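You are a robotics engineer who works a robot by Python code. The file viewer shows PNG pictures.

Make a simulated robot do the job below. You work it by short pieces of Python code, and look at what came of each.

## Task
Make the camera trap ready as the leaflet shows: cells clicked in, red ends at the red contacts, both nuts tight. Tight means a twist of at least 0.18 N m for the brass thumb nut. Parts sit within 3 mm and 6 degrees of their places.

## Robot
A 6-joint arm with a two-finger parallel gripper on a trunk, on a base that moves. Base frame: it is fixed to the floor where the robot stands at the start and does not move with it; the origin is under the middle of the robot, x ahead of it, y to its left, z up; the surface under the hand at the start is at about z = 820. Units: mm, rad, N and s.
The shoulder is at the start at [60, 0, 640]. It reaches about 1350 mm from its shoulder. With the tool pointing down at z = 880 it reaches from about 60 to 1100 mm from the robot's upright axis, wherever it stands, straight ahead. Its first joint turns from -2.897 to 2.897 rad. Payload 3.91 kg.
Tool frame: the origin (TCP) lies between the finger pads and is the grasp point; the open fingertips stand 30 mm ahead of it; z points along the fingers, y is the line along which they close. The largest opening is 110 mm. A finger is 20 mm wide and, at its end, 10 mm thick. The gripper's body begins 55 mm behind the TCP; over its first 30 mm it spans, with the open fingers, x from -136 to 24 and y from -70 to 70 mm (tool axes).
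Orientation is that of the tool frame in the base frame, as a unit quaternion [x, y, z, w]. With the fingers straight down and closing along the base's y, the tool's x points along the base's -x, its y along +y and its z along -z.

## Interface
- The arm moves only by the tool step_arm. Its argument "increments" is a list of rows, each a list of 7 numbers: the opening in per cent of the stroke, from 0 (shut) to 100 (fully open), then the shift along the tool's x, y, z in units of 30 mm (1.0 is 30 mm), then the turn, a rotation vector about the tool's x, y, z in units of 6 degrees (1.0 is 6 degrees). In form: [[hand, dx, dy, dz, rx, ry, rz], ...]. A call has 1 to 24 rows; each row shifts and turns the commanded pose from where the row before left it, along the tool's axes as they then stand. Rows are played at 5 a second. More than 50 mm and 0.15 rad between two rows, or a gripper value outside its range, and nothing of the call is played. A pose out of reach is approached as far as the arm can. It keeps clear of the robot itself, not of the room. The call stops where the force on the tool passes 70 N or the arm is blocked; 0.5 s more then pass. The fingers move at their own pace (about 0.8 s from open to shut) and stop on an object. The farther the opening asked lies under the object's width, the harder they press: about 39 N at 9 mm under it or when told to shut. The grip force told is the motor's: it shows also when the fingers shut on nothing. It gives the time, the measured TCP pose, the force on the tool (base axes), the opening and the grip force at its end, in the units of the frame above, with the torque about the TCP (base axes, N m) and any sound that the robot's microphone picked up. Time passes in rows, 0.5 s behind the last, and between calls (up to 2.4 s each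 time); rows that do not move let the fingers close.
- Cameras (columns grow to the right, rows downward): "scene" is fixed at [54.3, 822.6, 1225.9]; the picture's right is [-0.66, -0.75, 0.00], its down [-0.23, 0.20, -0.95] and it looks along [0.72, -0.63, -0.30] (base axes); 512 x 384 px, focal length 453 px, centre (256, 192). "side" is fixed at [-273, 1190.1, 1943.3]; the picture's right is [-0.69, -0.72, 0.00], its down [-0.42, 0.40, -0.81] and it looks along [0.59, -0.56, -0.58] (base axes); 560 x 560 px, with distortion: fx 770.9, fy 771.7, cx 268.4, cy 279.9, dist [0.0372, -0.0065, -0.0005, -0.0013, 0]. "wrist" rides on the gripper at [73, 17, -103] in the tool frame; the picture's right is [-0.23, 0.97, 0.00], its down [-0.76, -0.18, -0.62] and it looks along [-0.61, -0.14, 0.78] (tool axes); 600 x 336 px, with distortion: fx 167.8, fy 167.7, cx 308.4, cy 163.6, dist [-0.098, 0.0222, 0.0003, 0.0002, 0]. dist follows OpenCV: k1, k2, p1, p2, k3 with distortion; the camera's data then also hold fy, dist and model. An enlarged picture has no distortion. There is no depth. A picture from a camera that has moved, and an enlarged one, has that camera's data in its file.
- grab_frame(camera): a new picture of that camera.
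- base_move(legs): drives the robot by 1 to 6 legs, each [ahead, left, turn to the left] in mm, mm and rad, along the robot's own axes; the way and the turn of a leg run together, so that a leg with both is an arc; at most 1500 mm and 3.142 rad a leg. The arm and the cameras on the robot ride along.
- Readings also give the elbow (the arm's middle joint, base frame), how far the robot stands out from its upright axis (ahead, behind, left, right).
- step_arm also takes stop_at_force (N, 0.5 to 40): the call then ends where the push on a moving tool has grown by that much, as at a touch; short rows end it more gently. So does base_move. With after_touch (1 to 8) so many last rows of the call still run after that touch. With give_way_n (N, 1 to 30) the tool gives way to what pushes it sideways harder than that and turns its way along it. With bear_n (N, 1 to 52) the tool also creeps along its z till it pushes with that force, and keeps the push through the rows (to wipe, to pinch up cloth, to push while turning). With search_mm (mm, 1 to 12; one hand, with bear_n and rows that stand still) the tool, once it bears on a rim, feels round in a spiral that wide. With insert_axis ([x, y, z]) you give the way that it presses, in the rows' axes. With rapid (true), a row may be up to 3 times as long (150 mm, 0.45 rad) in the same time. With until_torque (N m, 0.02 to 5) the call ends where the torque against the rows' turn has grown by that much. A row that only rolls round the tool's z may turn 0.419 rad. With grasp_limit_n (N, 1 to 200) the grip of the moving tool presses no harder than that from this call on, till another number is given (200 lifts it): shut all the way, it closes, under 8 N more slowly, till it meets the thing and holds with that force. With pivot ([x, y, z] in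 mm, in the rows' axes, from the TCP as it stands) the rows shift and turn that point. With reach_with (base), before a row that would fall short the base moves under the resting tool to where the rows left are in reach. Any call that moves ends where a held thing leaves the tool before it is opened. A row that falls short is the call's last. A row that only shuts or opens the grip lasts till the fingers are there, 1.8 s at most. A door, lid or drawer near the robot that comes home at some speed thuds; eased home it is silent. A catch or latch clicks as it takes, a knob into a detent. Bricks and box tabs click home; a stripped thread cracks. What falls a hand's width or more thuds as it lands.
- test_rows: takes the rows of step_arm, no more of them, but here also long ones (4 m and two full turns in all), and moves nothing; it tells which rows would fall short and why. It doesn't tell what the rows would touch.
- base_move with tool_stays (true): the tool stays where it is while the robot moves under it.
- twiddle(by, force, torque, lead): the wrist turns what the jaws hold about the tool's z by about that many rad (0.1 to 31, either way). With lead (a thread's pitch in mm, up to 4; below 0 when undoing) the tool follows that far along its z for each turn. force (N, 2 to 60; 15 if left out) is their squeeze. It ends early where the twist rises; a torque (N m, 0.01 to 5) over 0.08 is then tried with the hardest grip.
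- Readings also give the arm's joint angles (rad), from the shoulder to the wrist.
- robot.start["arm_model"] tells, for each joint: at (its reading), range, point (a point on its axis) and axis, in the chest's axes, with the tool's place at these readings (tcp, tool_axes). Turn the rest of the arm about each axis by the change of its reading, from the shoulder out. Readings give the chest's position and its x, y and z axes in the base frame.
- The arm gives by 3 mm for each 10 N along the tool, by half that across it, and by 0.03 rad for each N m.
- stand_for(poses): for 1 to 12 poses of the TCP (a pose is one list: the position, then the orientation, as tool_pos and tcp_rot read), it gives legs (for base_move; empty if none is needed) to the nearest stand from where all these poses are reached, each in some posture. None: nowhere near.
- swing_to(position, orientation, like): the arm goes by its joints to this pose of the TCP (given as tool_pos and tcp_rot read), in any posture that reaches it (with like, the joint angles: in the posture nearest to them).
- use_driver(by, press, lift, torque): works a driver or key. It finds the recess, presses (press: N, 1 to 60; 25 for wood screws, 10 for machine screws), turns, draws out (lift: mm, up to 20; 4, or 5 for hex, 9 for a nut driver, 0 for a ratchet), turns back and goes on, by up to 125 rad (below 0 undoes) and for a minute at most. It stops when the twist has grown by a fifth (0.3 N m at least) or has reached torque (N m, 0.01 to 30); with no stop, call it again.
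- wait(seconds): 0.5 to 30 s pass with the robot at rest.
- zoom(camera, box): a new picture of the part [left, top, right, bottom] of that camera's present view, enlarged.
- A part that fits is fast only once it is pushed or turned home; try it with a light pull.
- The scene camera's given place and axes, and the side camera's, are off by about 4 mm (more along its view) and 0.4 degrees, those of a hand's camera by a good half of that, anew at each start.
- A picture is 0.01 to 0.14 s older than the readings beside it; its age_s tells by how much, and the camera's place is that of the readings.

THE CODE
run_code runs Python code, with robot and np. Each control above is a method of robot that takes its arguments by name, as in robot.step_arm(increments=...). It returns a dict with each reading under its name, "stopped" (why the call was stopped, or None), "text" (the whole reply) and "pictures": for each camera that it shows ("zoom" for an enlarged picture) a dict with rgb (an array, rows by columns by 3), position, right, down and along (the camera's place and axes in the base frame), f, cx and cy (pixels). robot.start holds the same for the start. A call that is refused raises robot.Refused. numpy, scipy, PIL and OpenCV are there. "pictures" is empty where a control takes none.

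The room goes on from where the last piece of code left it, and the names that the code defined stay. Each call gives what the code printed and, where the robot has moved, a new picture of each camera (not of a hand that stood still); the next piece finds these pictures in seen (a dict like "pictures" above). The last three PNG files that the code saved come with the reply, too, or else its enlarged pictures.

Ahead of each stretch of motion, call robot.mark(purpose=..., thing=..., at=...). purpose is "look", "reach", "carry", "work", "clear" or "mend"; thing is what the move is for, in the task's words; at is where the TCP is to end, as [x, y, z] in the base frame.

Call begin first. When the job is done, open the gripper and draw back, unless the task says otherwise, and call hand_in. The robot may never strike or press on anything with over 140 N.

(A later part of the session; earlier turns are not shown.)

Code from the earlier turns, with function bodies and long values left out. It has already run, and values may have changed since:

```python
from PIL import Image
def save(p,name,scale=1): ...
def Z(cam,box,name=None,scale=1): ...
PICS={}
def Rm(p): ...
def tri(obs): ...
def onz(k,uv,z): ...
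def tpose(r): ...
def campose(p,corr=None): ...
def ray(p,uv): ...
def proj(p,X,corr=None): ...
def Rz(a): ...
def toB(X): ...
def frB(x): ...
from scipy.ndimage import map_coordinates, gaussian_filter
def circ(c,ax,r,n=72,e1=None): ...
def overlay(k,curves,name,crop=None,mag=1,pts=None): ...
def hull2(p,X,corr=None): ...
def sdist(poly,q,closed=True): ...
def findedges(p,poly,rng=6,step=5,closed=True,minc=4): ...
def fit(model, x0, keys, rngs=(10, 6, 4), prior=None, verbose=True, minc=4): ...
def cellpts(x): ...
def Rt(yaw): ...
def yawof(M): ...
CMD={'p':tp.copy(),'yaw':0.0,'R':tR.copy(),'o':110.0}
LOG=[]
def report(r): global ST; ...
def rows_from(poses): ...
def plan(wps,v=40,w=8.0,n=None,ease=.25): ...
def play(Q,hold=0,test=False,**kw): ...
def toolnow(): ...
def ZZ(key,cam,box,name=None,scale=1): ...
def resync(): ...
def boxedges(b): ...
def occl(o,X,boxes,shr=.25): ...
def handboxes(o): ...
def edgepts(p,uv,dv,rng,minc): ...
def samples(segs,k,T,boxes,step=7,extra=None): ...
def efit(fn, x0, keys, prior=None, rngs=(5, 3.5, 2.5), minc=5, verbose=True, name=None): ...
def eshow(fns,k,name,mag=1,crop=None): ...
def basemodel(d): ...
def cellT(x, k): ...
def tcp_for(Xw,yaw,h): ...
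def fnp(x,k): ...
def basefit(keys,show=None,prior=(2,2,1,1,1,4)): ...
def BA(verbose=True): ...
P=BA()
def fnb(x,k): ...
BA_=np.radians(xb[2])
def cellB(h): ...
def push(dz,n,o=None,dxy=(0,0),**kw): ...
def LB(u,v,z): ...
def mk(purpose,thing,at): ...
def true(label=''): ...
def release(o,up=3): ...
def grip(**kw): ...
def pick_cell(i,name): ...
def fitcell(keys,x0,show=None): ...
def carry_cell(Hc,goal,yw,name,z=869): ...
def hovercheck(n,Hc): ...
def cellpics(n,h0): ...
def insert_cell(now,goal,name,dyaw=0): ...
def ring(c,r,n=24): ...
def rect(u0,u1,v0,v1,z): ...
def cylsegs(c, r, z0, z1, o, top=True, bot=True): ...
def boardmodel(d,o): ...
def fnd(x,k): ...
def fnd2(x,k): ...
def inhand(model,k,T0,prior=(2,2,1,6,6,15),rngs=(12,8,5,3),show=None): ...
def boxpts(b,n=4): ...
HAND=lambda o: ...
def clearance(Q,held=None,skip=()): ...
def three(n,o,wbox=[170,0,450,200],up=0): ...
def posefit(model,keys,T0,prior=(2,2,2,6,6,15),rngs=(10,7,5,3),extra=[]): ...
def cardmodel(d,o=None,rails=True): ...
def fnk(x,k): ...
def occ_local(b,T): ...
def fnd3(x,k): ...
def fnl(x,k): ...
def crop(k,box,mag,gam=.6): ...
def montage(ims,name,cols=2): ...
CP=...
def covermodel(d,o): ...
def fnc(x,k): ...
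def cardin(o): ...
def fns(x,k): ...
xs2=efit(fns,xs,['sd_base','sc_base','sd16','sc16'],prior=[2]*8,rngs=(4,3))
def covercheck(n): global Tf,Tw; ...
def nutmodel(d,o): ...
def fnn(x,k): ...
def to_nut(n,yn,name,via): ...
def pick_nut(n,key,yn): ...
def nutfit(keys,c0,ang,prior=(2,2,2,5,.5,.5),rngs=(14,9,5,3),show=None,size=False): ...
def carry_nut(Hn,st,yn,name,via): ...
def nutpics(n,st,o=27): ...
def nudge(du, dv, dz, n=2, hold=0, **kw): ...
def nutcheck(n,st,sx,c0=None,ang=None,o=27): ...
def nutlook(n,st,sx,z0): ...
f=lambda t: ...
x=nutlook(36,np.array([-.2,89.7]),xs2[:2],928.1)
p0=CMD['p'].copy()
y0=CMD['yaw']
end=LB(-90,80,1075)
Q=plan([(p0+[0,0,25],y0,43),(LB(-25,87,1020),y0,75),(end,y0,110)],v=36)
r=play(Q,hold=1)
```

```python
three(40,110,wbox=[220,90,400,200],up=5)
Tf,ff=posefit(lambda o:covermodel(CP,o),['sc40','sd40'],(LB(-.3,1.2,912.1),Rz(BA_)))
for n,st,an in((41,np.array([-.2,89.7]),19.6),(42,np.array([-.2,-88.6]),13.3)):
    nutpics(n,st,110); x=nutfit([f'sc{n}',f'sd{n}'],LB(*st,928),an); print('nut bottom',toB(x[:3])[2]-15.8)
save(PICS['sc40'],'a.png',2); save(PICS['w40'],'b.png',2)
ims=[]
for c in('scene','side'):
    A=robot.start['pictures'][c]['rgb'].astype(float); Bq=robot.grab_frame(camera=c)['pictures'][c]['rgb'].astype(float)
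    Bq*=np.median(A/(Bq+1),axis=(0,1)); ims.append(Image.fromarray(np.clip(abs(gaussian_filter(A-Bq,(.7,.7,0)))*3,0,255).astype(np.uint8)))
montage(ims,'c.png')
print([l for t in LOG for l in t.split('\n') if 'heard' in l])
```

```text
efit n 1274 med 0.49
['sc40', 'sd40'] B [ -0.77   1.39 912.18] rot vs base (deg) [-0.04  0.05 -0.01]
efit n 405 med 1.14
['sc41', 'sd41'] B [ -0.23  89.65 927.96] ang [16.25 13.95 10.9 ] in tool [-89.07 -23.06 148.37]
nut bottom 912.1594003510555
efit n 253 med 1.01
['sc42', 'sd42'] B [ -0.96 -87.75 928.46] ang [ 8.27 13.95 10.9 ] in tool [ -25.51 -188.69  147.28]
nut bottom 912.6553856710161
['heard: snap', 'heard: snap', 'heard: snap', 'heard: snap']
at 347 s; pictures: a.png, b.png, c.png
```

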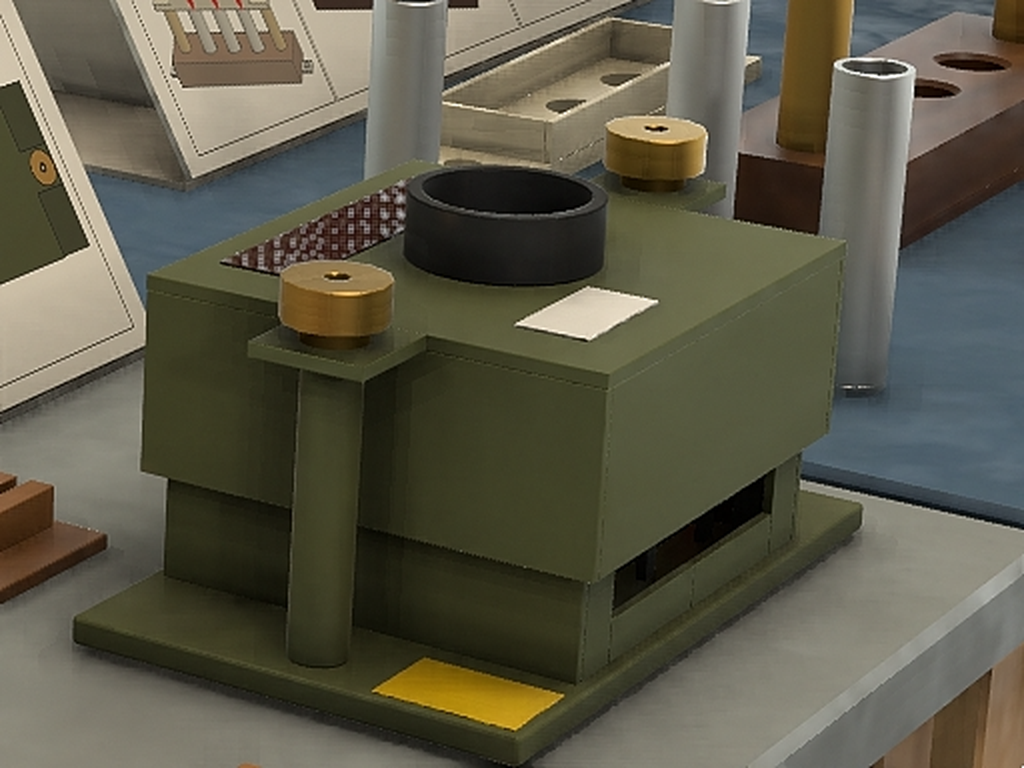

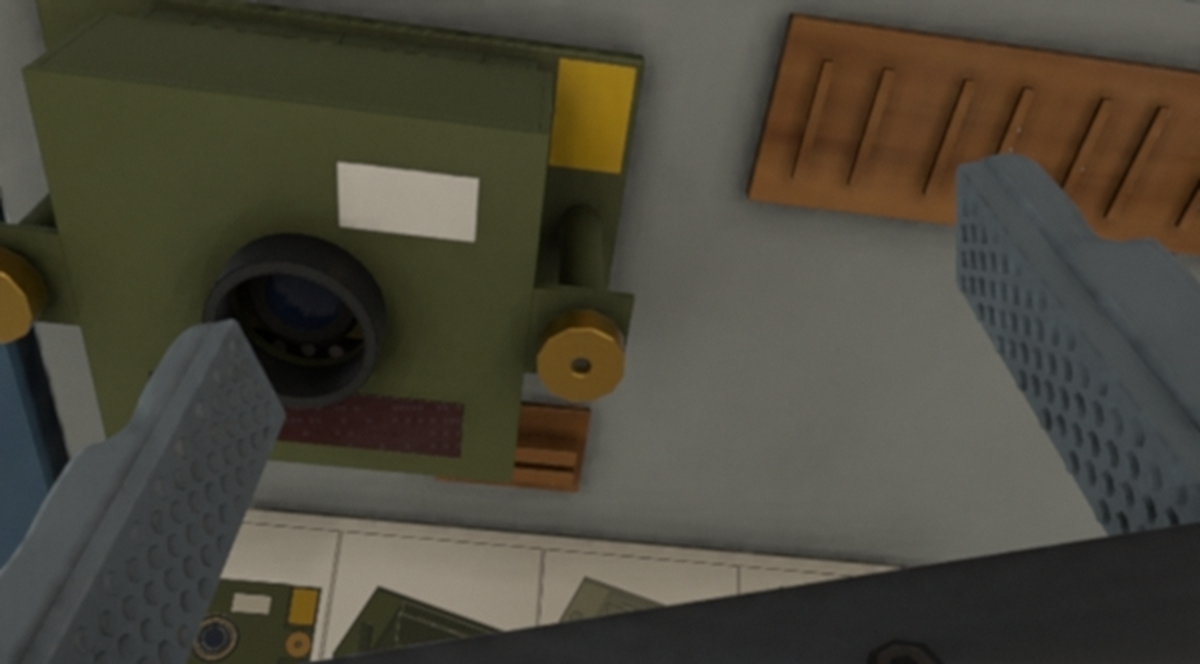

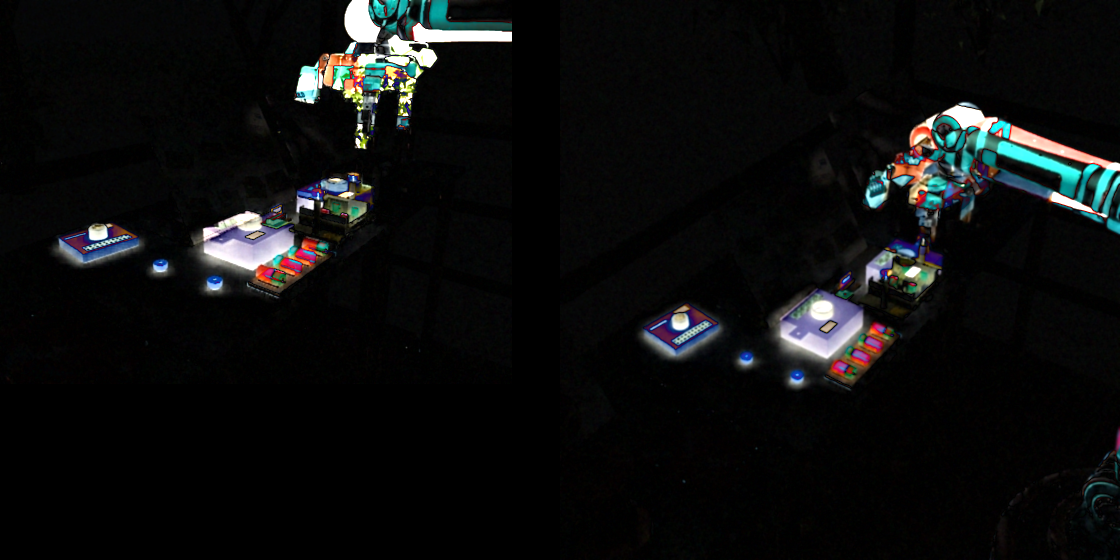

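```python
ZZ('sd_c2','side',[255,305,350,400],None,1.6); ZZ('sc_c2','scene',[240,228,340,303],None,2)
tb=[toB(P[k]) for k in('tr_fl','tr_fr','tr_bl')]; c=(P['tr_fr']+P['tr_bl'])/2; hu=abs(tb[2][0]-tb[0][0])/2; hv=abs(tb[0][1]-tb[1][1])/2
bx=np.array([(-hu,-hv,-7),(hu,hv,0)]); f=lambda x,k:(np.array(boxedges(bx)),(np.r_[x[:2],c[2]],Rz(np.radians(x[2]))),[bx])
xa=efit(f,[c[0],c[1],11.7],['sd_cells','sc_cells'],rngs=(10,6,4)); xb2=efit(f,xa,['sd_c2','sc_c2'],rngs=(16,10,6,4)); print('tray shift',xb2-xa)
```

```text
efit n 403 med 0.51
efit n 497 med 0.75
tray shift [ 0.58 -2.15 -0.04]
at 347 s; pictures: 558_zoom.png, 560_zoom.png
```

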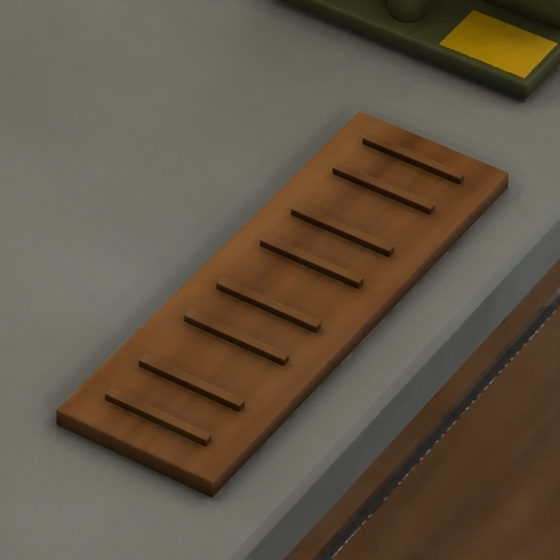

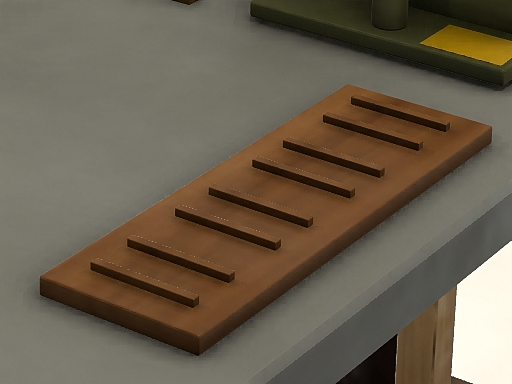

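Request:
hand_in()

```text
Handed in.
```

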